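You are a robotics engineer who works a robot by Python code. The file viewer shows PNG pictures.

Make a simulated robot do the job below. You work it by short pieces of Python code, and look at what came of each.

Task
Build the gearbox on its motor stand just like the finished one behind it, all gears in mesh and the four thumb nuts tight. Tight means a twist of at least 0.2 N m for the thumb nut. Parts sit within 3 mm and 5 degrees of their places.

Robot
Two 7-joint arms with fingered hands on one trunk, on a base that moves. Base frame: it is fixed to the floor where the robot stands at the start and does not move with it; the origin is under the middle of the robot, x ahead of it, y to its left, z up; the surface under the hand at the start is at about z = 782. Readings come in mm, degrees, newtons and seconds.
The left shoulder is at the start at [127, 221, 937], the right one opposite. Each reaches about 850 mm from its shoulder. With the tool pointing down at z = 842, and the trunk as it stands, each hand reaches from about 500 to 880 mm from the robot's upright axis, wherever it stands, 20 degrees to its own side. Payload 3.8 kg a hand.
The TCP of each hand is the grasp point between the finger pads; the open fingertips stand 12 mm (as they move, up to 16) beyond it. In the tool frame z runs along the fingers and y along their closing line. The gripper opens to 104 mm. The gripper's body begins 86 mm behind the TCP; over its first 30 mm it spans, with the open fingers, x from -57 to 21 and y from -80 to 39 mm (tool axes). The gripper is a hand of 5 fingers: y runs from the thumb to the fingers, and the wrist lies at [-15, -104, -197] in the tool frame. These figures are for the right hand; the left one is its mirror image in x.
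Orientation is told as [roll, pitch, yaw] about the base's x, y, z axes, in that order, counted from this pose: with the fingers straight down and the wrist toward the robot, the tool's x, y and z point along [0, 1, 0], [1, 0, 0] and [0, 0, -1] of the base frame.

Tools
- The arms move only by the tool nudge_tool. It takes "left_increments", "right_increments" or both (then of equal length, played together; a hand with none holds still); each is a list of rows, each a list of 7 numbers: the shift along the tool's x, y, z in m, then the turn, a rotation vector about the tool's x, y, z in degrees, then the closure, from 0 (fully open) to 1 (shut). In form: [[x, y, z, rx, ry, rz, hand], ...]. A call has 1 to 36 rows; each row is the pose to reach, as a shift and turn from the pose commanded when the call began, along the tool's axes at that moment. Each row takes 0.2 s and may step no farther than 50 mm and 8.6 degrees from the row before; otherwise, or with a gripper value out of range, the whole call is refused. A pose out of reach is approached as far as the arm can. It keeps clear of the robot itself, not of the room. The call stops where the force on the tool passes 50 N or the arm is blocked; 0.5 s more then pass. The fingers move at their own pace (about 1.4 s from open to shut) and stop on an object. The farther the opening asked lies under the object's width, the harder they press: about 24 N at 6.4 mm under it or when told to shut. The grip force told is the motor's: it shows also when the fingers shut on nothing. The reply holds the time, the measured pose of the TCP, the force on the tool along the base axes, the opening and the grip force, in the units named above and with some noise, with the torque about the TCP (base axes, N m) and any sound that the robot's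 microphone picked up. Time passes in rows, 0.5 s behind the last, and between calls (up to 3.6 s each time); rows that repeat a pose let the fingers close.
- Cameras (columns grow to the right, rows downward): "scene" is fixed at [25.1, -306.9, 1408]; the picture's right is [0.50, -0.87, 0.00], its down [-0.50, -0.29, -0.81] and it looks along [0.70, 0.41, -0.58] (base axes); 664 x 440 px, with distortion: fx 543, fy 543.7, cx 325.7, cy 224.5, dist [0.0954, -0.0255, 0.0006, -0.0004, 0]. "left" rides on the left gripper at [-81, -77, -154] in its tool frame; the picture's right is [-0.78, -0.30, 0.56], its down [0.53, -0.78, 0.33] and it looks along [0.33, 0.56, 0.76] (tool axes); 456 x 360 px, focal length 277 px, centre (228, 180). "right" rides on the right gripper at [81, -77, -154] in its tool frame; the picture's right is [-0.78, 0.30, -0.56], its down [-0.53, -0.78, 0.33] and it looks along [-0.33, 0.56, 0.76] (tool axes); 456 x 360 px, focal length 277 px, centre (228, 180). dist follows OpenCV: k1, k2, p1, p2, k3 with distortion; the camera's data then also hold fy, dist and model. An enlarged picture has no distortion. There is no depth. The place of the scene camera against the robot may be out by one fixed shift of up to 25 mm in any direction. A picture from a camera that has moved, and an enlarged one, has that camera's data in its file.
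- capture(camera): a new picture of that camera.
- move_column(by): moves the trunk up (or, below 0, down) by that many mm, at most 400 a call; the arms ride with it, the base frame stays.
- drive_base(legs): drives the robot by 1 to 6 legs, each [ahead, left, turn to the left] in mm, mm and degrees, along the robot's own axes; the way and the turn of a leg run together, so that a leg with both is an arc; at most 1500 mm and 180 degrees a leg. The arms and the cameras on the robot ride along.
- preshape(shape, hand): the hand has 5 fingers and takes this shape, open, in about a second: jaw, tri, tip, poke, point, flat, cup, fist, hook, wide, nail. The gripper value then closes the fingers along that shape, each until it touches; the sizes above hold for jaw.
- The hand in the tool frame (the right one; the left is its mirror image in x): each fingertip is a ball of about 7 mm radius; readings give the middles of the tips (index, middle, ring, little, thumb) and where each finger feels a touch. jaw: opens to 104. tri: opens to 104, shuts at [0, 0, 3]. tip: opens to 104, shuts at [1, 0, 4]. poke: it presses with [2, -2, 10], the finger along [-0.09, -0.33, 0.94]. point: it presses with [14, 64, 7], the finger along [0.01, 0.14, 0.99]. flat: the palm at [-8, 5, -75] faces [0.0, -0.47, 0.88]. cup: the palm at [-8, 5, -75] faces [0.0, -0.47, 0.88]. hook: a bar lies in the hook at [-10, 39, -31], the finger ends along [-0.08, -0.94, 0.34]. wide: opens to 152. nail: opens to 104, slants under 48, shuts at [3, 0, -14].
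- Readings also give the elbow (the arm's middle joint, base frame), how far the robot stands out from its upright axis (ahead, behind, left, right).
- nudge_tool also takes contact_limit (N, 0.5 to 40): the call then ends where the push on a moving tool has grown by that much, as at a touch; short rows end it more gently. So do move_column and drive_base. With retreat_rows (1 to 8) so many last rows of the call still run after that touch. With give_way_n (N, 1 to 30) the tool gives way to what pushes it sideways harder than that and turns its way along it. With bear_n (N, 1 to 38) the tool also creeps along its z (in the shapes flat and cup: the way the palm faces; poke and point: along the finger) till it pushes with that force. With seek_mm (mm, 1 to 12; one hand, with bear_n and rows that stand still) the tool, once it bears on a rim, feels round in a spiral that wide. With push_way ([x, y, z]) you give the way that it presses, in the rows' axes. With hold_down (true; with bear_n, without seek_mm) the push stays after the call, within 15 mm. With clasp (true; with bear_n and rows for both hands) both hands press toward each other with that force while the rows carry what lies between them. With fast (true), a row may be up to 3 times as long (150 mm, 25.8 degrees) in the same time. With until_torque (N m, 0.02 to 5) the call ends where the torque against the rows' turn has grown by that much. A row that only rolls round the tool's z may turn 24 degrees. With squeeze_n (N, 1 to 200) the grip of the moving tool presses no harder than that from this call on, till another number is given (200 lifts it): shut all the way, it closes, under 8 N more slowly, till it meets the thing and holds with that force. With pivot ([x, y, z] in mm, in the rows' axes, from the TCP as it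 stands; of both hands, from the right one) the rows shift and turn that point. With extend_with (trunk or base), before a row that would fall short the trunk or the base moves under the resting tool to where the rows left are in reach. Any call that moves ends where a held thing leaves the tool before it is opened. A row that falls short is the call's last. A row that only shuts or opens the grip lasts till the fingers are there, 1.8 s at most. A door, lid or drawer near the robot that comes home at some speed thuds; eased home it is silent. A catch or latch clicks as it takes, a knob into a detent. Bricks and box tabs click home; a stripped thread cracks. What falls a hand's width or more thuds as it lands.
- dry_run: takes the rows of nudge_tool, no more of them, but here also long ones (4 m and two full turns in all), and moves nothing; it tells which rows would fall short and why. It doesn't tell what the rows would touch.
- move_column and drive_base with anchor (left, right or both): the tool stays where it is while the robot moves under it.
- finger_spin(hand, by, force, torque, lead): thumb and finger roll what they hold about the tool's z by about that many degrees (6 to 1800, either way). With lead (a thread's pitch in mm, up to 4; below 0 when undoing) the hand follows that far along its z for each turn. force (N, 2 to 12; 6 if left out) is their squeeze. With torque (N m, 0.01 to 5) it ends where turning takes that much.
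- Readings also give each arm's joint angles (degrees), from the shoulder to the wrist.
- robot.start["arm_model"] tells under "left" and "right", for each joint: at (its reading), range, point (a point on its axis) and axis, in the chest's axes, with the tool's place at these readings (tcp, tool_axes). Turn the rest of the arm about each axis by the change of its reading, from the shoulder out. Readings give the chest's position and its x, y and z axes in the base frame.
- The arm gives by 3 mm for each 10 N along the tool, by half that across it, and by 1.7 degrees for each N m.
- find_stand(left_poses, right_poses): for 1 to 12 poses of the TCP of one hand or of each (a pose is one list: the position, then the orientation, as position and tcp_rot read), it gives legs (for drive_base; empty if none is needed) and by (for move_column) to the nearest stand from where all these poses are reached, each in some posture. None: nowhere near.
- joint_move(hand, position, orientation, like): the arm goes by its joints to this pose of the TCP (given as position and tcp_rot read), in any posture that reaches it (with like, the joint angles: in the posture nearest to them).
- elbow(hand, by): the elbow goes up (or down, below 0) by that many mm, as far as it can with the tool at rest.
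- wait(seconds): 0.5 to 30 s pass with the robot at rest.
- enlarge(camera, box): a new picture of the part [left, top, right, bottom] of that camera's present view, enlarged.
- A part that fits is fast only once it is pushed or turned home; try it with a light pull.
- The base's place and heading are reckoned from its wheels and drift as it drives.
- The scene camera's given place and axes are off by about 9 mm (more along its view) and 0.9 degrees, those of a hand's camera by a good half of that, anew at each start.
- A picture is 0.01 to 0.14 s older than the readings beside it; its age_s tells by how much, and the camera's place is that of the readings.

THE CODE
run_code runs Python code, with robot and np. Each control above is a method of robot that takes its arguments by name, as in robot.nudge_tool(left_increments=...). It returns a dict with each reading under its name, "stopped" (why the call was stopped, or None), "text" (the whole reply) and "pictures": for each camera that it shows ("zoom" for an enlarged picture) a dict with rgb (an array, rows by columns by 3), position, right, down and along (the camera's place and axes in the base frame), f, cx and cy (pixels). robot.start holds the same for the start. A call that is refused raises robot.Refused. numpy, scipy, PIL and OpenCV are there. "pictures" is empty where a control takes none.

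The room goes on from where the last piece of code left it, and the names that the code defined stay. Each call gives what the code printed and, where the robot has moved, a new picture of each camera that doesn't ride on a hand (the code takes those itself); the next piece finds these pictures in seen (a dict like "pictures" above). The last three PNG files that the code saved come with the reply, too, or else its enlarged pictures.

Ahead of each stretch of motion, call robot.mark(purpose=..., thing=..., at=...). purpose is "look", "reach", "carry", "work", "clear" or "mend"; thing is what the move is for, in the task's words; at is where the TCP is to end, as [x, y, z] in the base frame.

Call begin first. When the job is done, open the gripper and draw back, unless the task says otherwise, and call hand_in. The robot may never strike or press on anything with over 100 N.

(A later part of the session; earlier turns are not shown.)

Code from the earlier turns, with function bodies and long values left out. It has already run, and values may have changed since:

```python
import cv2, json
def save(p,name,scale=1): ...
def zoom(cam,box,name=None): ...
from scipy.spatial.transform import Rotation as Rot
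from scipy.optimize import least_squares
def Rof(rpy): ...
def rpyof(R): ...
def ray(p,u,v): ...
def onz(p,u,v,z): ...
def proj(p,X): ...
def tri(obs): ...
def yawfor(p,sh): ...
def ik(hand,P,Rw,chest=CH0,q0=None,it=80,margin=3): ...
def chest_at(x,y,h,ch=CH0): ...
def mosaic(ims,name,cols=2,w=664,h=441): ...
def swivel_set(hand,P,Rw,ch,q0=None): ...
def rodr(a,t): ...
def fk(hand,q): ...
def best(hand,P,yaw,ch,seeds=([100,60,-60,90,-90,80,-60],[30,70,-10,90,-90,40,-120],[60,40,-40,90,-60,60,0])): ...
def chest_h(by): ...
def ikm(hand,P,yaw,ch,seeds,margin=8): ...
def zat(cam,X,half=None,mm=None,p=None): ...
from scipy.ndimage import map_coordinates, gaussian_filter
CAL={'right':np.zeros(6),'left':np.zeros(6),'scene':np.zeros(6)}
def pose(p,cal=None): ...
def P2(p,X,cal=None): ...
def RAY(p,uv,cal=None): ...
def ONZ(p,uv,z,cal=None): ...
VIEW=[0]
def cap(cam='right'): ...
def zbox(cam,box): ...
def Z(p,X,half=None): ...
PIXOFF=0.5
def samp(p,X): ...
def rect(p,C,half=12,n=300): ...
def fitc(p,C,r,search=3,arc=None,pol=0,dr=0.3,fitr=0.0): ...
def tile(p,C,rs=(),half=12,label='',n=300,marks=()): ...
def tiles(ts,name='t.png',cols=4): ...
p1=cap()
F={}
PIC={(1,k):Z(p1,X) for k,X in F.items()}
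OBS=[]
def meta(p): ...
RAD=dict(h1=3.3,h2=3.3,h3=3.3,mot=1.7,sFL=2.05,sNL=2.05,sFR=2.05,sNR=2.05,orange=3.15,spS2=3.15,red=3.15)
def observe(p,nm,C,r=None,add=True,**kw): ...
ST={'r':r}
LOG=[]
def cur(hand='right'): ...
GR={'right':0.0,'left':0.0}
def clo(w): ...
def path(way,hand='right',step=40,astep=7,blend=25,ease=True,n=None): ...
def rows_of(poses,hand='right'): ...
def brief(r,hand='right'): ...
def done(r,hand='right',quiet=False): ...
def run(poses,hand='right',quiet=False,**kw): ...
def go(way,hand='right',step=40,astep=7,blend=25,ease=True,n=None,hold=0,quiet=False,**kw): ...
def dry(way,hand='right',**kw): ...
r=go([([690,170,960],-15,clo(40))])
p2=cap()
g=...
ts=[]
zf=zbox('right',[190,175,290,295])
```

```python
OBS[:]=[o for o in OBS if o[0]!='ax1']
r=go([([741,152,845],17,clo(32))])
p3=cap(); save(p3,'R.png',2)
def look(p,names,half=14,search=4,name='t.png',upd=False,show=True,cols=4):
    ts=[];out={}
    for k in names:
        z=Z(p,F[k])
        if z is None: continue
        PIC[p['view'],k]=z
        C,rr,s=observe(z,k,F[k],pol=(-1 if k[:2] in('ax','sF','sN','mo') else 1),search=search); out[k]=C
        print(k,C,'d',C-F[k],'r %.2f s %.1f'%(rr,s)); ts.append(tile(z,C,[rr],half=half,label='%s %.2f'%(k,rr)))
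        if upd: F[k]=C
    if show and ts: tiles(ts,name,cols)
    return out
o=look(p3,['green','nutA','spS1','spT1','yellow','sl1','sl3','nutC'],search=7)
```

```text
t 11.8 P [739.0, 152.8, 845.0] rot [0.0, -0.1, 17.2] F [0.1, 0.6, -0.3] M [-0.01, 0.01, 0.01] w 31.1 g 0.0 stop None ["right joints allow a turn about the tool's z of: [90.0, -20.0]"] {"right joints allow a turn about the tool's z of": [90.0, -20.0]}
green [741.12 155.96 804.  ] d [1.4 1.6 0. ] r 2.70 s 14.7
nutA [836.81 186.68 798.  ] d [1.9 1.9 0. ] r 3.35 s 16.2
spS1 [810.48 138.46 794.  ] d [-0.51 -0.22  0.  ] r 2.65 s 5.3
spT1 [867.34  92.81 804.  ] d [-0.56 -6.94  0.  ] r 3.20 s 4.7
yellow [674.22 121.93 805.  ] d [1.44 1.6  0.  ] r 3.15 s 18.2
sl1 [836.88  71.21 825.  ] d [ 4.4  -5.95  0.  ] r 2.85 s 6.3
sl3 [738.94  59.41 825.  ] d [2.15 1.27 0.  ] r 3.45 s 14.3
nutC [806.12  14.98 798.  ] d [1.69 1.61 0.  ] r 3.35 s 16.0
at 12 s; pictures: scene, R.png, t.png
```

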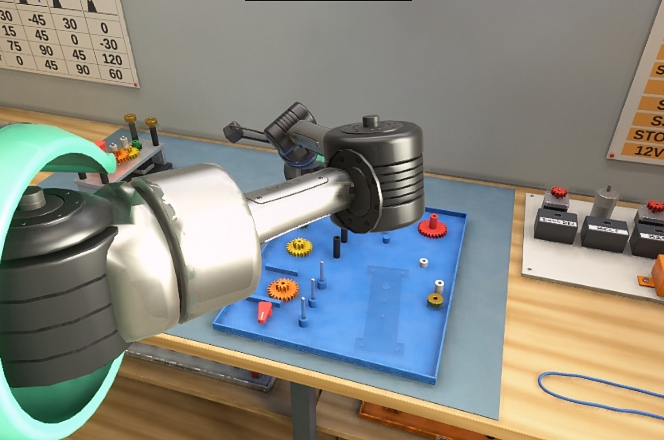

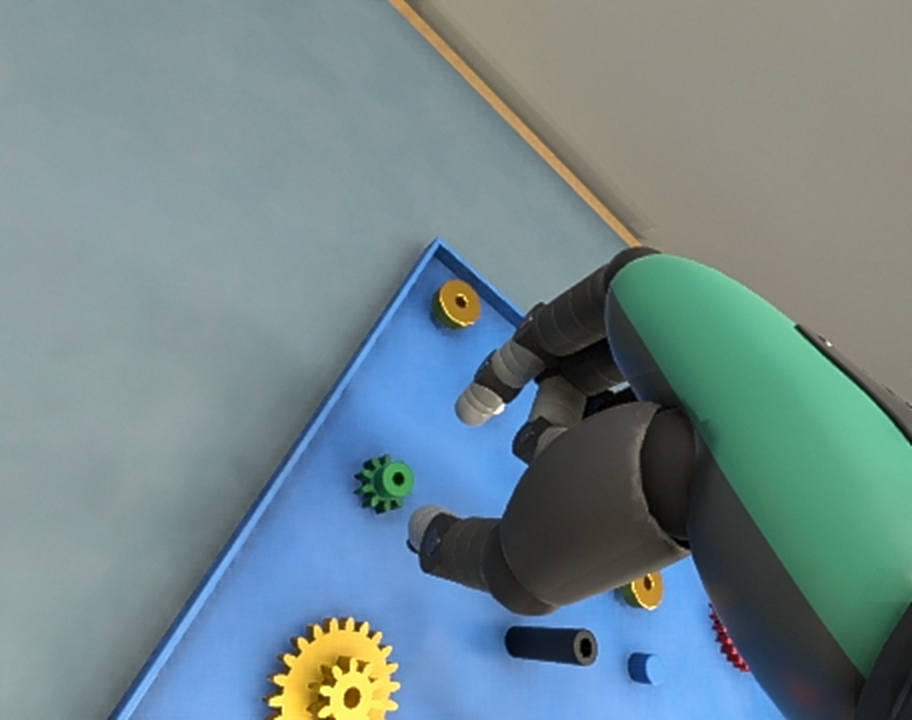

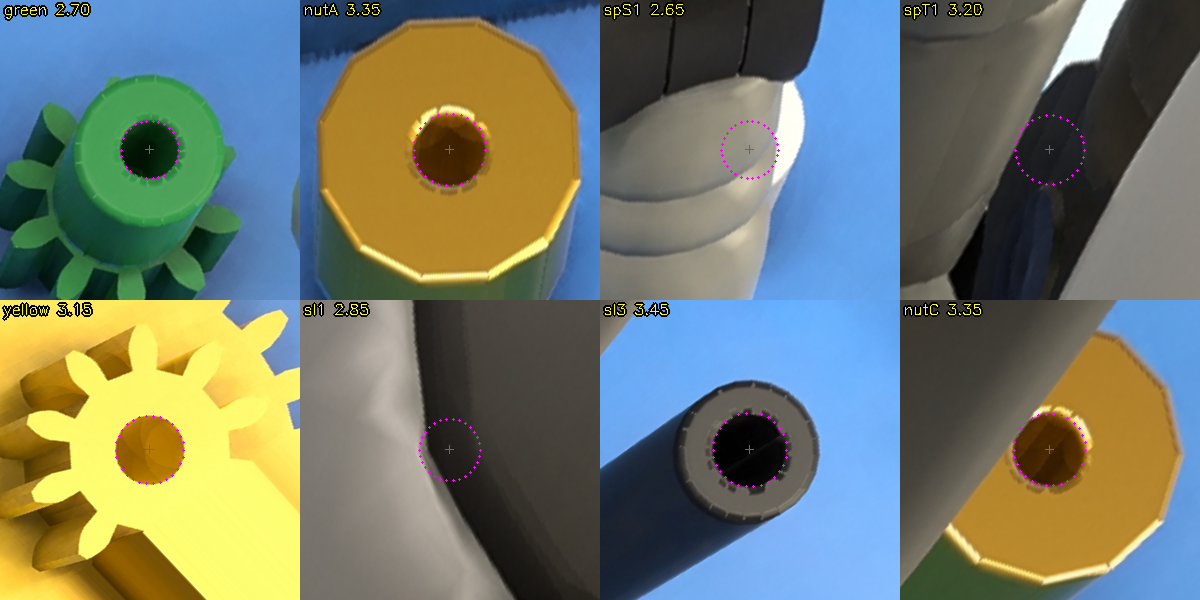

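```python
def drop(view,*names): OBS[:]=[o for o in OBS if not(o[1]['view']==view and o[0] in names)]
drop(p3['view'],'spS1','spT1','sl1')
for p,rr in ((p2,LOG[0]),(p3,LOG[1])):
    Rt=Rof(rr['right_tcp_rot']); Rc,o=pose(p,np.zeros(6)); print(Rt.T@(o-rr['right_position']),(Rt.T@Rc).T.round(4).tolist())
def BA(fix=False,extra=None,verbose=True,cam='right',sp=0.25,sr=0.06):
    obs=[o for o in OBS if o[1]['cam']==cam]
    names=sorted(set(o[0] for o in obs)); views=sorted(set(o[1]['view'] for o in obs))
    x0=np.r_[CAL[cam],np.concatenate([F[n] for n in names]),np.zeros(6*len(views))]; c0=CAL[cam].copy(); F0={n:F[n].copy() for n in names}
    def unp(x): return x[:6],{n:x[6+3*i:9+3*i] for i,n in enumerate(names)},{v:x[6+3*len(names)+6*i:][:6] for i,v in enumerate(views)}
    def res(x,det=False):
        c,X,dv=unp(x); e=[]
        for n,m,uv in obs:
            dist=np.linalg.norm(X[n]-m['position'])
            e+=list((P2(m,X[n],c+dv[m['view']])-uv)/m['f']*dist/(0.05+dist*2e-4))
        if det: return np.array(e).reshape(-1,2)
        e+=list((c-c0)*1e3) if fix else list(c[:3]/0.5)+list(c[3:]/3.5)
        for v in views: e+=list(dv[v][:3]/sr)+list(dv[v][3:]/sp)
        for n in names: e.append((X[n][2]-F0[n][2])/15)
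        if extra: e+=list(extra(c,X))
        return np.array(e)
    s=least_squares(res,x0,loss='soft_l1',f_scale=2); c,X,dv=unp(s.x)
    cov=np.linalg.inv(s.jac.T@s.jac); sd=np.sqrt(np.diag(cov))
    if verbose:
        print('cal',c,'sd',sd[:6],'cost',round(s.cost,1),'n',len(obs))
        for i,n in enumerate(names): print('  ',n,X[n],'sd',sd[6+3*i:9+3*i],sum(o[0]==n for o in obs))
        e=res(s.x,True); print('  worst',[(obs[i][0],obs[i][1]['view'],e[i].round(1).tolist()) for i in np.argsort(-np.linalg.norm(e,axis=1))[:4]])
        print('  views',{v:dv[v].round(2).tolist() for v in views[-8:]})
    return c,X,dv
c,X,dv=BA()
def drawballs(z,r_,cal=None,hand='right',scale=2):
    im=cv2.resize(z['rgb'],None,fx=scale,fy=scale,interpolation=cv2.INTER_CUBIC); P=np.array(r_[hand+'_position']); Rt=Rof(r_[hand+'_tcp_rot']); o=pose(z,cal)[1]
    for t in np.array(r_[hand+'_fingertips']):
        C=P+Rt@t; d=C-o; d/=np.linalg.norm(d); a=np.cross(d,[0,0,1]);a/=np.linalg.norm(a); b=np.cross(d,a)
        for th in np.radians(np.arange(0,360,10)):
            uv=P2(z,C+7*(a*np.cos(th)+b*np.sin(th)),cal)*scale-0.5; cv2.circle(im,(int(round(uv[0])),int(round(uv[1]))),1,(255,0,255),-1)
    return im
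zf=zbox('right',[190,185,280,290]); PIC[3,'fing']=zf
mosaic([drawballs(zf,r,np.zeros(6)),drawballs(zf,r,c)],'z1.png',2,912,720)
print(r['right_fingertips'])
```

```text
[  82.49  -78.29 -155.96] [[-0.7757, 0.2978, -0.5565], [-0.5365, -0.7755, 0.3328], [-0.3324, 0.5567, 0.7613]]
[  83.22  -76.14 -154.93] [[-0.777, 0.2952, -0.556], [-0.5339, -0.7768, 0.3338], [-0.3334, 0.5562, 0.7612]]
cal [ 0.05 -0.12 -0.01 -2.29  0.59 -1.75] sd [0.36 0.3  0.45 2.57 2.04 2.77] cost 0.5 n 25
   green [738.48 157.63 803.47] sd [1.69 1.62 3.46] 2
   h1 [482.75 419.53 845.  ] sd [ 4.54  3.38 15.  ] 1
   h2 [492.71 386.96 845.  ] sd [ 4.86  2.42 15.  ] 1
   h3 [503.25 352.46 845.  ] sd [ 5.22  1.82 15.  ] 1
   nutA [832.71 188.67 799.02] sd [1.91 1.74 3.42] 2
   nutC [802.99  17.41 798.07] sd [2.91 3.21 3.98] 2
   nutD [ 656.6  -141.97  798.  ] sd [ 3.72 20.36 15.  ] 1
   orange [561.05  84.54 805.  ] sd [ 7.13  9.25 15.  ] 1
   red [845.86 -71.12 820.  ] sd [17.54 15.6  15.  ] 1
   sFL [489.55 489.44 900.  ] sd [ 5.47  6.56 15.  ] 1
   sFR [539.61 325.53 900.  ] sd [ 7.42  1.89 15.  ] 1
   sNL [439.37 474.09 900.  ] sd [ 3.46  5.92 15.  ] 1
   sNR [489.47 310.2  900.  ] sd [ 5.32  2.17 15.  ] 1
   sl1 [830.95  80.96 825.  ] sd [10.56 10.41 15.  ] 1
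   sl3 [734.49  63.9  827.82] sd [2.12 2.4  3.53] 2
   spS1 [809.49 142.32 794.  ] sd [ 8.53  6.51 15.  ] 1
   spS2 [741.29 -95.4  794.  ] sd [13.23 15.41 15.  ] 1
   spT1 [866.33 103.56 804.  ] sd [11.6   8.67 15.  ] 1
   spT2 [ 687.15 -138.67  804.  ] sd [ 4.34 20.58 15.  ] 1
   yellow [671.59 123.33 804.12] sd [1.86 2.65 5.11] 2
  worst [('nutA', 2, [-0.2, 0.0]), ('nutA', 3, [0.1, 0.0]), ('yellow', 2, [0.1, -0.0]), ('yellow', 3, [-0.1, -0.0])]
  views {1: [0.0, 0.0, -0.0, -0.0, 0.0, -0.0], 2: [0.01, -0.01, -0.01, -0.02, -0.02, 0.01], 3: [-0.01, 0.01, 0.01, 0.01, 0.02, -0.01]}
[[0.1, 24.2, 3.4], [-9.0, -4.1, -47.3], [-25.4, -7.0, -55.1], [-36.2, -8.7, -62.0], [-0.1, -23.8, 3.1]]
at 12 s; pictures: z1.png
```

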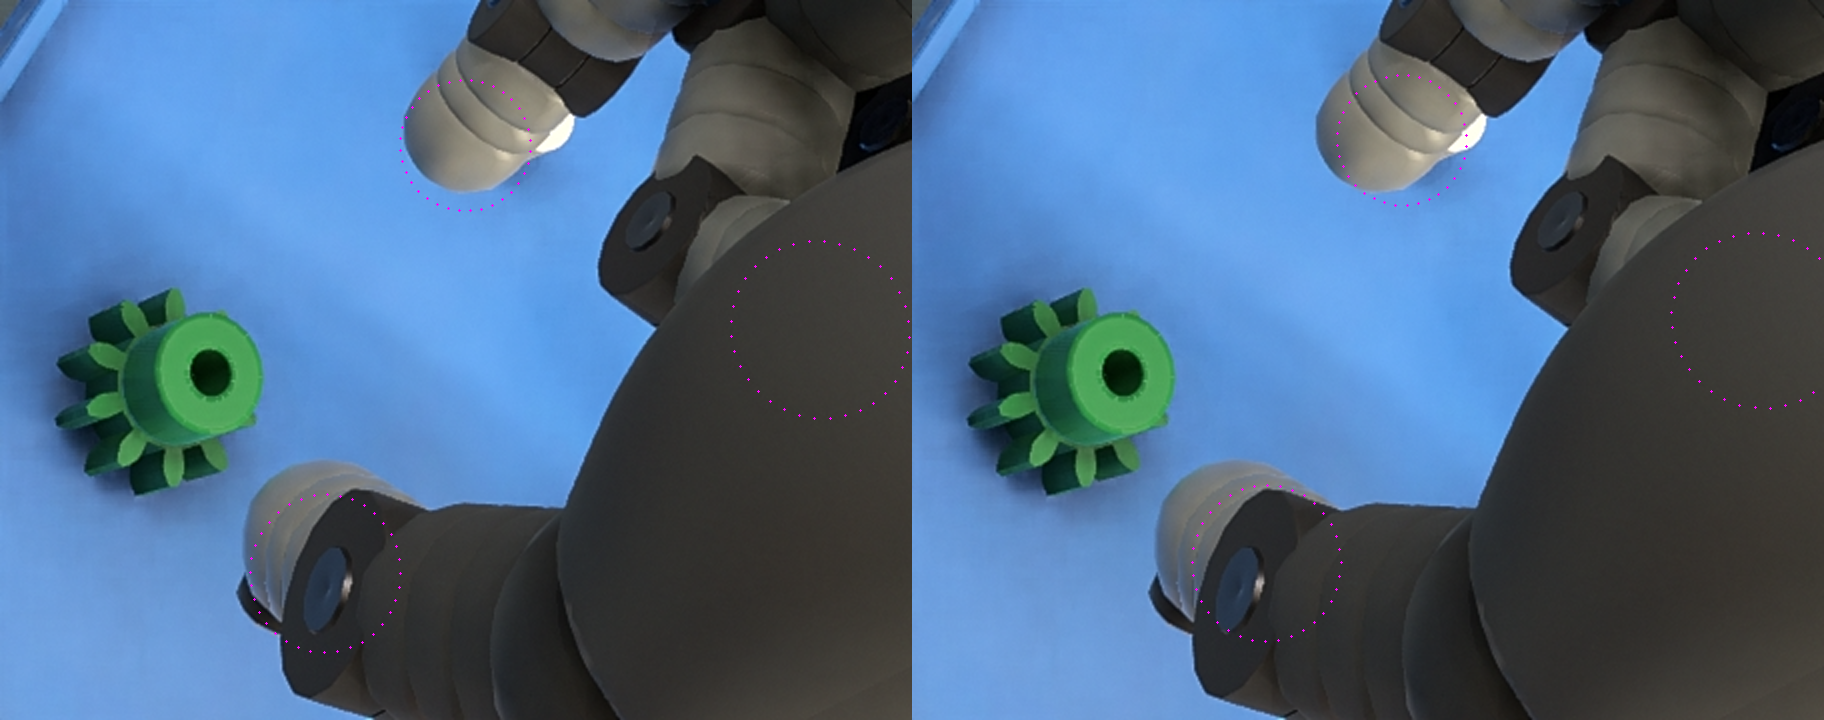

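```python
for i in range(3):
    p=cap(); 
    rr=robot.wait(seconds=0.5); p_=cap()
    Rt=Rof(rr['right_tcp_rot']); Rc,o=pose(p_,np.zeros(6))
    print(rr['clock'],rr['right_position'],rr['right_tcp_rot'],p['position'],p_['position'],Rt.T@(o-rr['right_position']),rr['right_joint angles'],rr['chest position'],rr['right_force'])
print(p3['position'],LOG[1]['right_joint angles'],LOG[1]['chest position'])
ST['r']=rr
```

```text
12.4 [739.0, 152.8, 845.0] [0.0, -0.1, 17.1] [641.4 209.7 999.8] [641.5 209.7 999.9] [  83.05  -76.19 -155.03] [87.8, 51.1, -98.9, 76.4, -121.6, 46.2, -127.7] [17.9, 140.8, 1176.2] [0.0, -0.3, -0.2]
12.9 [739.1, 152.8, 845.0] [0.0, -0.1, 17.1] [641.5 209.7 999.9] [641.5 209.7 999.9] [  83.08  -76.28 -155.03] [87.8, 51.1, -98.9, 76.4, -121.6, 46.2, -127.7] [17.9, 140.8, 1176.2] [-0.1, -0.9, 0.0]
13.4 [739.0, 152.8, 845.0] [0.0, -0.1, 17.1] [641.5 209.7 999.9] [641.5 209.7 999.9] [  83.05  -76.19 -155.03] [87.8, 51.1, -98.9, 76.4, -121.6, 46.2, -127.7] [17.9, 140.8, 1176.2] [0.1, 0.5, -0.2]
[641.4 209.7 999.8] [87.8, 51.1, -98.9, 76.4, -121.6, 46.2, -127.7] [17.8, 140.7, 1176.2]
at 13 s; pictures: scene
```

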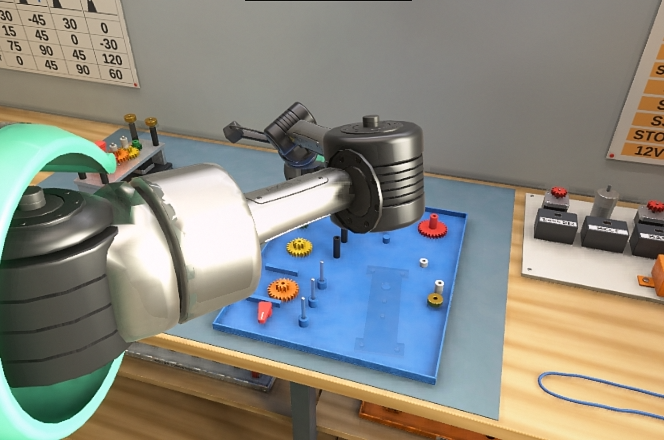

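```python
RTC=np.array([[-0.7763,0.2965,-0.5563],[-0.5352,-0.7762,0.3333],[-0.3329,0.5565,0.7613]]).T
u_,_,vt=np.linalg.svd(RTC); RTC=u_@vt
TTC=np.array([81.,-77,-154])
def toolcam(p,t=None):
    """picture with its pose in the tool frame"""
    q=dict(p); q.update(position=np.array(TTC if t is None else t),right=RTC[:,0],down=RTC[:,1],along=RTC[:,2],cam='tool'); return q
CAL['tool']=np.zeros(6)
def balls(z,tips,t,scale,crop=None,R_=7):
    q=toolcam(z,t); im=cv2.resize(z['rgb'],None,fx=scale,fy=scale,interpolation=cv2.INTER_CUBIC); outs=[]
    for C in np.array(tips):
        d=C-q['position']; d/=np.linalg.norm(d); a=np.cross(d,[0,0,1]);a/=np.linalg.norm(a); b=np.cross(d,a)
        for th in np.radians(np.arange(0,360,10)):
            uv=P2(q,C+R_*(a*np.cos(th)+b*np.sin(th)))*scale-0.5; cv2.circle(im,(int(round(uv[0])),int(round(uv[1]))),1,(255,0,255),-1)
        uv=P2(q,C)*scale; h=150
        pad=cv2.copyMakeBorder(im,h,h,h,h,cv2.BORDER_CONSTANT); outs.append(pad[int(uv[1]):int(uv[1])+2*h,int(uv[0]):int(uv[0])+2*h].copy())
    return outs
p1f=p1
sets=[(p1,[[1.1,58.2,3.6],[-0.5,-59.0,2.3]]),(PIC[2,'fing'],[[0.4,24.1,3.9],[0.7,-26.6,2.7]]),(PIC[3,'fing'],[[0.1,24.2,3.4],[-0.1,-23.8,3.1]])]
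def showb(t):
    o=[balls(z,tp,t,1900/z['f']) for z,tp in sets]
    return [a[0] for a in o]+[a[1] for a in o]
tiles(showb([81,-77,-154])+showb([82.5,-79.5,-154]),cols=6)
```

```text
at 13 s; pictures: t.png
```

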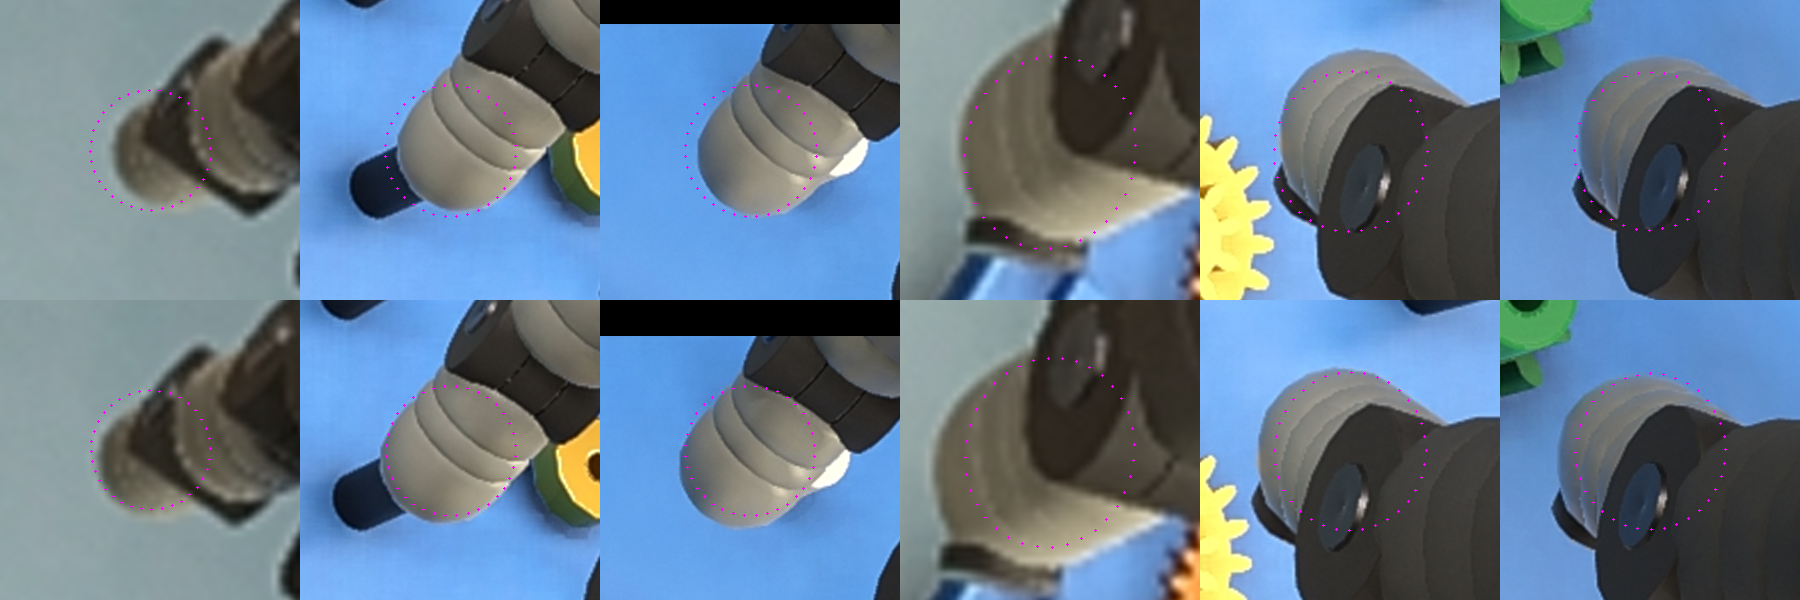

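```python
TTC=np.array([81.5,-78,-154]); CT=RTC.T@(-TTC)
def ctcp(p):
    Rc,o=pose(p); return o+Rc@CT, Rc@RTC.T
def over(z,circs,scale=2,pts=(),col=(255,0,255),stepdeg=8):
    im=cv2.resize(z['rgb'],None,fx=scale,fy=scale,interpolation=cv2.INTER_CUBIC)
    cols=[(255,0,255),(0,255,255),(255,255,0),(255,0,0),(0,255,0)]
    for i,(C,r_) in enumerate(circs):
        th=np.radians(np.arange(0,360,stepdeg)); X=np.array(C)+r_*np.stack([np.cos(th),np.sin(th),0*th],-1)
        for uv in P2(z,X)*scale-0.5: cv2.circle(im,(int(round(uv[0])),int(round(uv[1]))),1,cols[i%5],-1)
    for X in pts:
        uv=P2(z,X)*scale-0.5; cv2.drawMarker(im,(int(round(uv[0])),int(round(uv[1]))),(0,255,0),cv2.MARKER_CROSS,14,1)
    return im
def crop(im,z,C,h=220,scale=2):
    uv=P2(z,C)*scale; pad=cv2.copyMakeBorder(im,h,h,h,h,cv2.BORDER_CONSTANT); u=int(np.clip(uv[0],0,im.shape[1])); v=int(np.clip(uv[1],0,im.shape[0])); return pad[v:v+2*h,u:u+2*h].copy()
CAL['right']=c.copy(); F.update({k:v.copy() for k,v in X.items()})
dz=lambda X,d: np.array(X)+[0,0,d]
ims=[]
for key,cs in [((3,'green'),[(0,7),(-8,7),(-8,12),(-17,12)]),((2,'yellow'),[(0,12),(-10,12),(-10,24),(-18,24)]),((2,'spS1'),[(0,7),(-9.5,7)]),((3,'nutA'),[(0,12),(-9,12),(-13,5)]),((2,'spT1'),[(0,7),(-19,7)]),((3,'sl3'),[(0,6.5),(-42,6.5)])]:
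    z=PIC[key]; C=F[key[1]]; sc=2 if key[1]!='sl3' else 1.2
    ims.append(crop(over(z,[(dz(C,d),r_) for d,r_ in cs],sc),z,dz(C,cs[-1][0]/2),scale=sc))
tiles(ims,cols=3)
print(ctcp(p3)[0], rpyof(ctcp(p3)[1]), F['green'])
```

```text
[737.52 156.65 845.6 ] [ 0.13 -0.09 17.2 ] [738.48 157.63 803.47]
at 13 s; pictures: t.png
```

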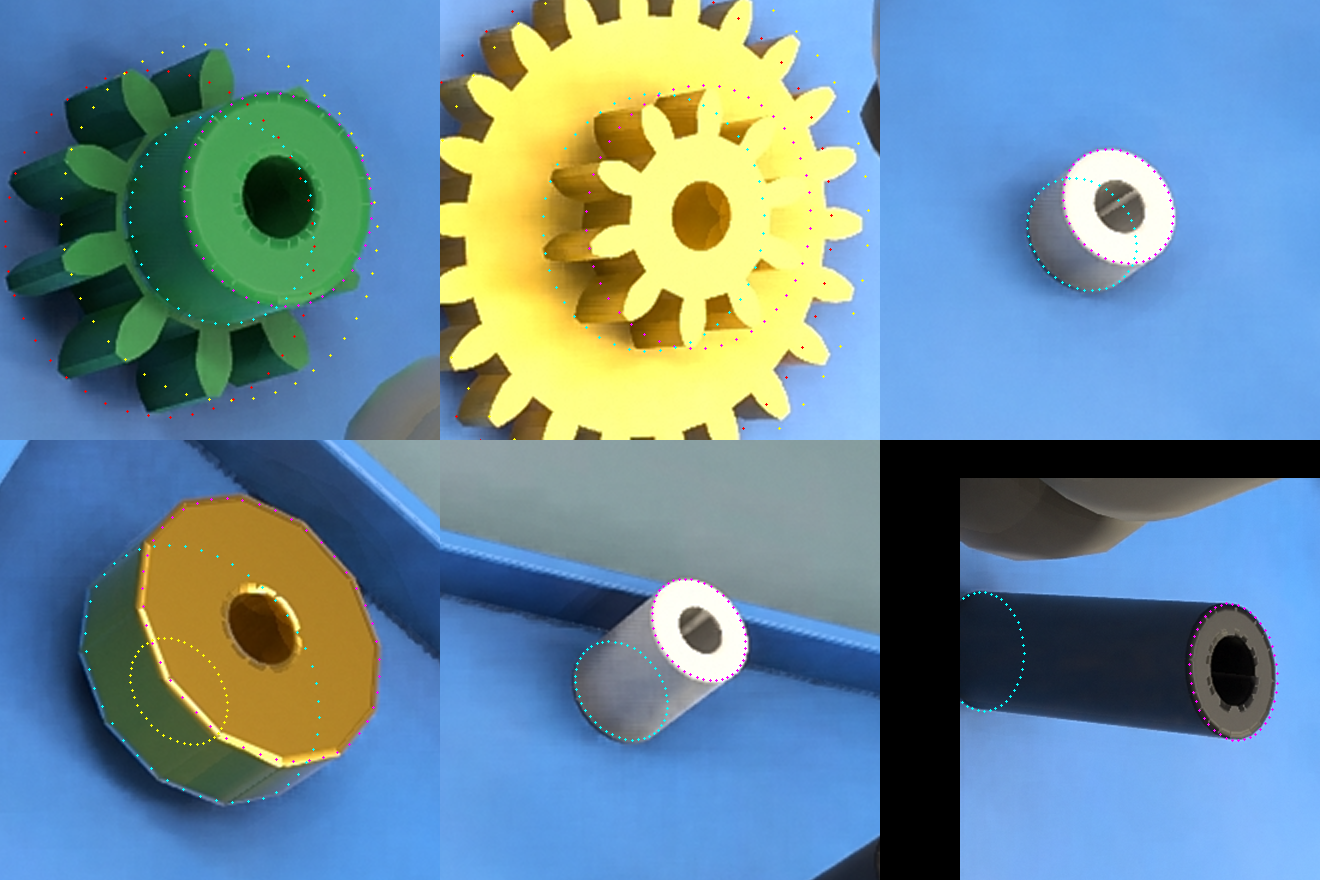

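```python
OFF={'right':np.zeros(3)}
_cap=cap
VR={}
def cap(cam='right'):
    p=_cap(cam)
    if cam=='right':
        VR[p['view']]=(np.array(ST['r']['right_position']),np.array(ST['r']['right_tcp_rot']),meta(p))
        OFF['right']=np.array(ST['r']['right_position'])-ctcp(p)[0]
    return p
for v_,pp,rr_ in ((2,p2,LOG[0]),(3,p3,LOG[1])): VR[v_]=(np.array(rr_['right_position']),np.array(rr_['right_tcp_rot']),meta(pp))
def goc(way,**kw): return go([(np.array(w[0],float)+OFF['right'],)+tuple(w[1:]) for w in way],**kw)
def intool(p,X):
    T,Rt=ctcp(p); return Rt.T@(np.array(X)-T)
p=cap(); print(OFF)
G=F['green']
r=goc([([G[0],G[1],804.7],17,clo(27))],step=15)
p4=cap(); print(ctcp(p4)[0],OFF)
o=look(p4,['green','nutA','yellow','sl3'],search=3); print(intool(p4,o['green']))
zf=zbox('right',[185,190,275,280]); save(zf,'z1.png',2)
```

```text
{'right': array([ 1.4 , -3.81, -0.7 ])}
t 14.6 P [740.4, 154.0, 803.6] rot [-0.1, 0.4, 17.3] F [-1.1, 0.2, -0.1] M [-0.01, -0.01, 0.0] w 27.1 g 0.1 stop None ["right joints allow a turn about the tool's z of: [80.0, -20.0]"] {"right joints allow a turn about the tool's z of": [80.0, -20.0]}
[738.87 157.24 803.51] {'right': array([ 1.53, -3.24,  0.09])}
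green [737.38 157.4  803.47] d [-1.1  -0.23  0.  ] r 2.65 s 12.9
nutA [831.4  188.44 799.02] d [-1.31 -0.23  0.  ] r 3.30 s 16.7
yellow [671.11 123.3  804.12] d [-0.48 -0.03  0.  ] r 2.70 s 12.2
sl3 [733.38  63.84 827.82] d [-1.11 -0.06  0.  ] r 3.35 s 14.6
[ 0.6  -1.38  0.05]
at 15 s; pictures: scene, t.png, z1.png
```

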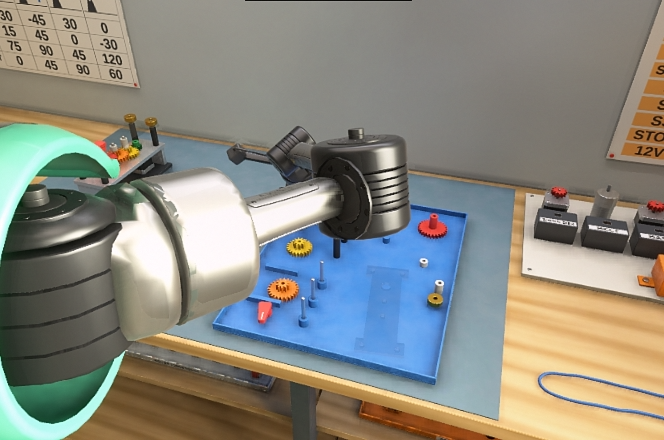

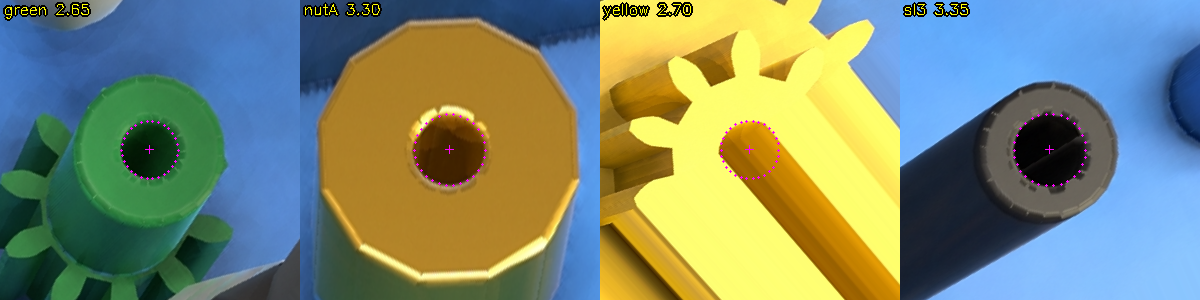

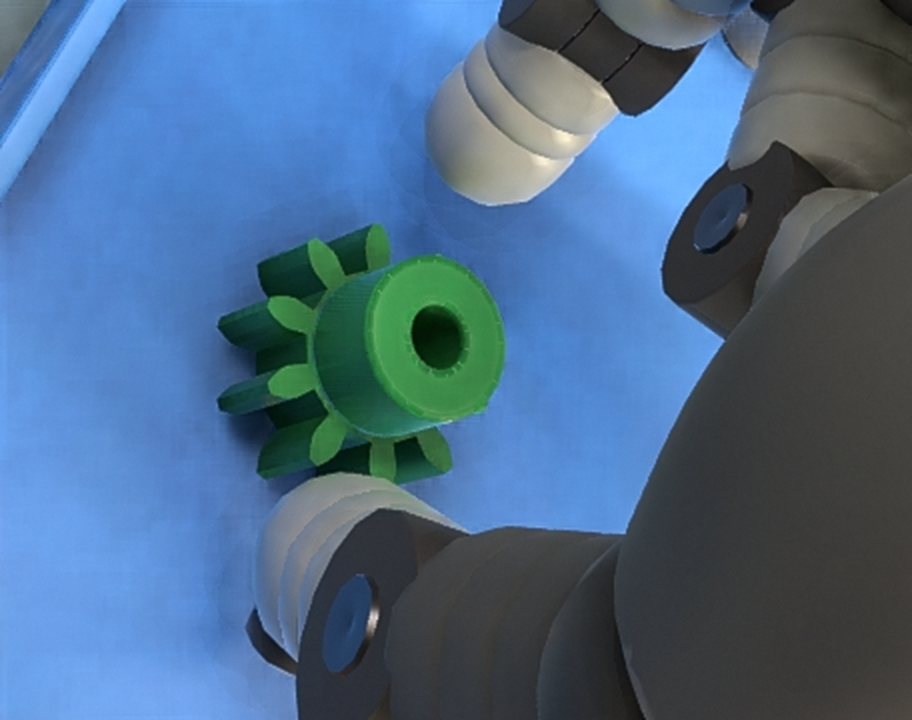

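```python
drop(p4['view'],'yellow')
for v_,(P_,rp,m) in VR.items():
    Rc,o=pose(m,np.zeros(6)); print(v_,P_,rp,rpyof(Rc@RTC.T),'cam-derived - reading',o+Rc@CT-P_)
c,X,dv=BA(sp=0.7,sr=0.1,verbose=False); print(c,{k:v.round(2).tolist() for k,v in dv.items()},X['green'])
keep=list(OBS)
def byreading(m):
    if m['view'] not in VR: return m
    m=dict(m); Rc,o=pose(m,np.zeros(6)); m['position']=VR[m['view']][0]-Rc@CT; return m
OBS[:]=[(n,byreading(m),uv) for n,m,uv in keep]
c2,X2,dv2=BA(sp=0.7,sr=0.1,verbose=False); print(c2,{k:v.round(2).tolist() for k,v in dv2.items()},X2['green'])
m4=byreading(meta(p4)); Rc,o=pose(m4,c2+dv2[p4['view']]); print('tool (reading)',(Rc@RTC.T).T@(X2['green']-(o+Rc@CT)))
OBS[:]=keep
Rc,o=pose(p4,c+dv[p4['view']]); print('tool (cam)',(Rc@RTC.T).T@(X['green']-(o+Rc@CT)))
print(r['right_fingertips'])
```

```text
2 [691.1 169.8 959.7] [ -0.2  -0.2 -15.2] [ -0.22  -0.18 -15.12] cam-derived - reading [0.06 1.07 1.97]
3 [739.  152.8 845. ] [ 0.  -0.1 17.1] [ 0.03 -0.12 17.1 ] cam-derived - reading [1.29 2.09 1.02]
4 [740.4 154.  803.6] [-0.1  0.4 17.3] [-0.14  0.43 17.14] cam-derived - reading [1.17 1.52 0.22]
[-0.   -0.12 -0.02 -1.36  0.52 -1.29] {1: [-0.0, 0.0, -0.0, 0.0, 0.0, 0.0], 2: [0.01, -0.01, -0.02, -0.1, -0.1, 0.02], 3: [-0.03, -0.01, 0.01, -0.13, 0.42, -0.23], 4: [0.01, 0.02, 0.0, 0.18, -0.29, 0.16]} [738.56 156.67 803.63]
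[-0.06 -0.05 -0.03 -0.12 -0.06  0.26] {1: [0.0, 0.0, -0.0, 0.0, 0.0, 0.0], 2: [0.0, -0.0, -0.02, 0.0, 0.0, 0.01], 3: [-0.01, -0.01, 0.01, -0.26, 0.08, -0.33], 4: [0.01, 0.02, 0.0, 0.25, -0.09, 0.33]} [738.45 154.5  804.47]
tool (reading) [ 1.29 -2.03 -1.26]
tool (cam) [ 0.55 -1.32  0.16]
[[-0.1, 21.3, 3.9], [-9.0, -4.1, -47.3], [-25.4, -7.0, -55.1], [-36.2, -8.7, -62.0], [-0.7, -21.4, 3.4]]
at 15 s; pictures: none, as the robot has not moved
```

```python
CAL['right']=c.copy(); F.update({k:v.copy() for k,v in X.items()})
def tmove(d,g=None,hand='right',rot=None,n=1,hold=0,**kw):
    """shift by d (tool axes, mm)"""
    g=GR[hand] if g is None else g; rot=np.zeros(3) if rot is None else np.array(rot,float)
    rows=[list(map(float,np.r_[np.array(d)*(i+1)/n/1000,rot*(i+1)/n,g])) for i in range(n)]; rows+=[rows[-1]]*hold
    r=robot.nudge_tool(**{hand+'_increments':rows},**kw); GR[hand]=g; return done(r,hand)
def shut(d=(0,0,0),sq=12,**kw):
    d=list(np.array(d,float)/1000); rows=([d+[0,0,0,GR['right']]] if np.any(d) else [])+[d+[0,0,0,1.0]]
    r=robot.nudge_tool(right_increments=rows,squeeze_n=sq,**kw); GR['right']=1.0; return done(r)
r=shut((0.5,-0.9,-1.2),sq=12); print(r['text'])
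p5=cap(); zf=zbox('right',[185,190,275,280]); save(zf,'z1.png',2)
o=look(p5,['nutA','sl3'],search=3,show=False)
C,rr,s=fitc(zf,F['green'],2.65,pol=1,fitr=0.25); print('green',C,rr,intool(p5,C))
```

```text
t 16.3 P [738.4, 154.4, 805.4] rot [-0.1, 0.4, 17.3] F [0.8, 0.2, 0.2] M [0.01, 0.02, -0.01] w 7.3 g 12.0 stop None ["right joints allow a turn about the tool's z of: [80.0, -20.0]"] {'right_touch': [[1.5, 5.7, 4.3], None, None, None, [0.3, -8.2, 3.0]], "right joints allow a turn about the tool's z of": [80.0, -20.0]}
clock: 16.3
left_position: [290.4, 617.8, 1041.4]
left_tcp_rot: [0.1, -0.1, 27.7]
left_force: [0.0, 0.4, -0.1]
left_moment: [-0.02, -0.02, -0.01]
left_gripper_width: 103.9
left_gripper_force: 0.0
left_shape: jaw
left_fingertips: [[-6.2, 57.8, 2.6], [11.4, 58.9, 3.8], [28.0, 60.3, -0.7], [43.0, 56.9, -19.5], [-0.2, -60.1, 1.7]]
left_joint angles: [84.6, 82.9, -65.4, 125.3, 71.1, -73.9, 43.8]
left_elbow: [-127.2, 637.1, 1170.2]
right_position: [738.4, 154.4, 805.4]
right_tcp_rot: [-0.1, 0.4, 17.3]
right_force: [0.8, 0.2, 0.2]
right_moment: [0.01, 0.02, -0.01]
right_gripper_width: 7.3
right_gripper_force: 12.0
right_shape: tip
right_fingertips: [[1.9, 10.1, 4.3], [-9.3, -4.5, -51.1], [-25.5, -6.8, -60.0], [-35.6, -7.1, -65.5], [0.0, -12.6, 2.0]]
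right_touch: [[1.5, 5.7, 4.3], -, -, -, [0.3, -8.2, 3.0]]
right_joint angles: [83.8, 48.1, -99.6, 71.7, -123.2, 42.3, -126.6]
right_elbow: [433.2, -116.1, 1119.3]
right joints allow a turn about the tool's z of: [80.0, -20.0]
trunk travel left (down, up): [-248.0, 208.0]
robot x, y, heading: [16.9, 137.6, 27.9]
stands out: [690.0, 385.0, 577.0, 486.0]
chest position: [17.8, 140.8, 1176.2]
chest axes: [[0.8796, 0.4618, -0.1143], [-0.4649, 0.8854, 0.0], [0.1012, 0.0531, 0.9934]]
nutA [832.75 186.69 798.98] d [-0.1  -0.94  0.  ] r 3.30 s 16.4
sl3 [734.17  61.31 827.97] d [-0.4  -1.64  0.  ] r 3.40 s 13.8
green [737.5  155.02 803.63] 2.65 [-0.96  0.12  1.89]
at 16 s; pictures: scene, z1.png
```

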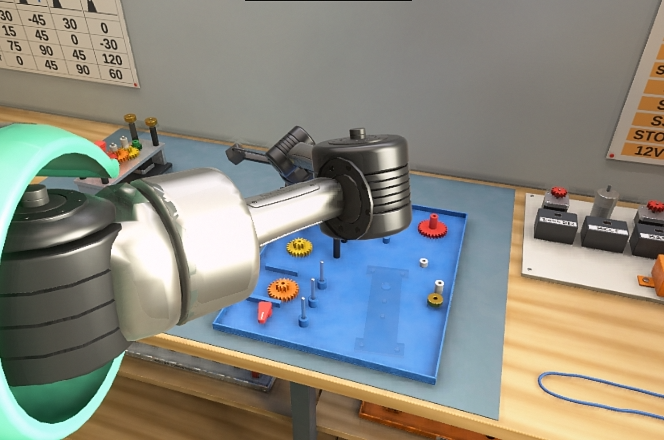

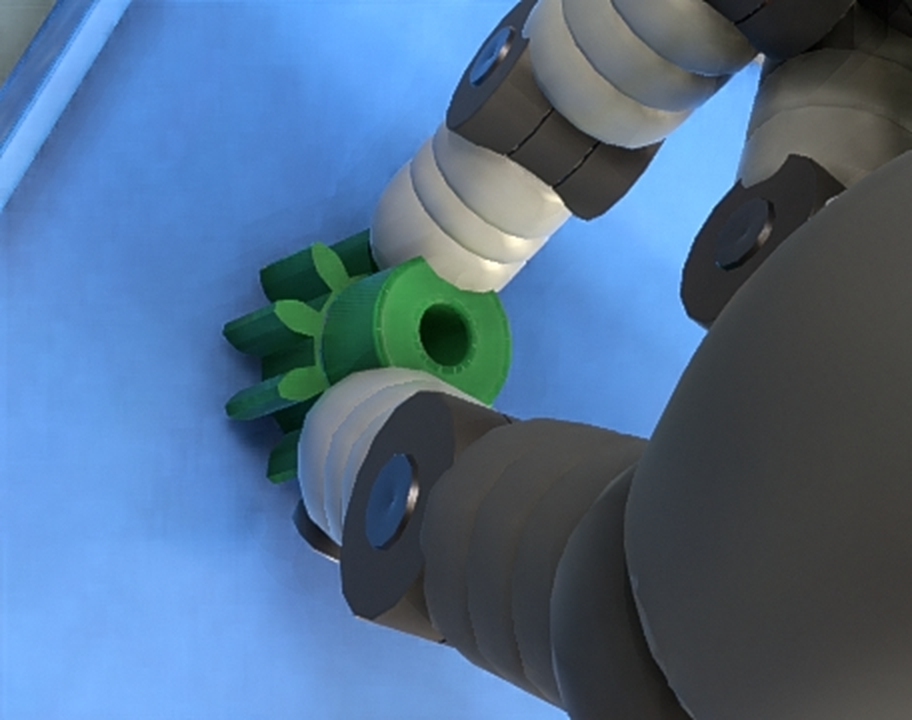

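```python
def seen_shift(va,vb,names):
    out=[]
    for n in names:
        oa=[o for o in OBS if o[0]==n and o[1]['view']==va]; ob=[o for o in OBS if o[0]==n and o[1]['view']==vb]
        if oa and ob: out.append((n,ONZ(ob[0][1],ob[0][2],F[n][2])-ONZ(oa[0][1],oa[0][2],F[n][2])))
    return out
print(seen_shift(4,5,['nutA','sl3']))
for v_ in (4,5):
    P_,rp,m=VR[v_]; Rc,o=pose(m,np.zeros(6)); print(v_,P_,rp,rpyof(Rc@RTC.T),o+Rc@CT,LOG[v_-2]['right_joint angles'],LOG[v_-2]['chest position'])
for L_ in LOG:
    ch=(np.array(L_['chest position']),np.array(L_['chest axes']).T); P_,A,_,_=fk('right',L_['right_joint angles']); print(ch[1]@P_+ch[0]-L_['right_position'])
print(r.keys())
```

```text
[('nutA', array([ 0.5, -0.9,  0. ])), ('sl3', array([ 0.09, -1.69,  0.  ]))]
4 [740.4 154.  803.6] [-0.1  0.4 17.3] [-0.14  0.43 17.14] [741.57 155.52 803.82] [83.7, 47.7, -99.6, 70.9, -122.7, 42.1, -127.2] [17.9, 140.7, 1176.2]
5 [738.4 154.4 805.4] [-0.1  0.4 17.3] [-0.06  0.38 17.15] [739.13 154.97 805.67] [83.8, 48.1, -99.6, 71.7, -123.2, 42.3, -126.6] [17.8, 140.8, 1176.2]
[-0.61  1.07  1.27]
[-1.05  0.86 -0.31]
[-0.84  1.36 -0.96]
[-0.44  0.94 -1.48]
dict_keys(['stopped', 'text', 'clock', 'left_position', 'left_tcp_rot', 'left_force', 'left_moment', 'left_gripper_width', 'left_gripper_force', 'left_shape', 'left_fingertips', 'left_joint angles', 'left_elbow', 'right_position', 'right_tcp_rot', 'right_force', 'right_moment', 'right_gripper_width', 'right_gripper_force', 'right_shape', 'right_fingertips', 'right_touch', 'right_joint angles', 'right_elbow', "right joints allow a turn about the tool's z of", 'trunk travel left (down, up)', 'robot x, y, heading', 'stands out', 'chest position', 'chest axes', 'pictures'])
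at 16 s; pictures: none, as the robot has not moved
```

```python
def BAq(verbose=False,**kw):
    kw.setdefault('sp',0.6); kw.setdefault('sr',0.08)
    c,X,dv=BA(verbose=verbose,**kw); CAL['right']=c.copy(); F.update({k:v.copy() for k,v in X.items()}); DV.update(dv); return c,X,dv
DV={}
BAq(); 
Rc,o=pose(p5,CAL['right']+DV[5]); zf5=zf
Cg=ONZ(zf5,P2(zf5,C),F['green'][2],CAL['right']+DV[5]); print('pinion top in tool',(Rc@RTC.T).T@(Cg-(o+Rc@CT)),F['green'],Cg)
robot.mark(purpose="carry",thing="green pinion onto the motor shaft",at=[477,449,866])
P0=cur()[0]
r=go([(P0+[0,0,70],17),([650,270,945],17),([478,448,935],17)],blend=50)
p6=cap(); save(p6,'R.png',2)
o=look(p6,['h1','h2','h3','sFL','sNL','sFR','sNR'],search=7,half=10)
zf=zbox('right',[185,190,275,280]); save(zf,'z1.png',2)
```

```text
pinion top in tool [-0.37 -0.68  0.82] [738.32 156.57 804.19] [737.46 155.89 804.19]
t 19.6 P [480.1, 451.0, 935.7] rot [0.0, -0.2, 16.6] F [0.1, -0.6, 0.1] M [0.02, -0.02, -0.03] w 6.5 g 12.2 stop None ["right joints allow a turn about the tool's z of: [70.0, -60.0]"] {'right_touch': [[1.3, 6.1, 3.6], None, None, None, [1.4, -8.2, 2.9]], "right joints allow a turn about the tool's z of": [70.0, -60.0]}
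h1 [481.12 417.93 845.  ] d [-2.44 -0.4   0.  ] r 3.30 s 23.2
h2 [491.01 385.34 845.  ] d [-2.52 -0.44  0.  ] r 3.30 s 23.4
h3 [501.48 350.89 845.  ] d [-2.6 -0.4  0. ] r 3.25 s 23.1
sFL [488.83 486.65 900.  ] d [-1.56 -1.61  0.  ] r 2.00 s 21.1
sNL [438.21 471.29 900.  ] d [-2.06 -1.69  0.  ] r 2.00 s 16.3
sFR [538.8  321.75 900.  ] d [-1.69 -2.73  0.  ] r 2.00 s 17.1
sNR [488.32 306.35 900.  ] d [-2.06 -2.81  0.  ] r 2.00 s 18.8
at 20 s; pictures: scene, R.png, t.png, z1.png
```

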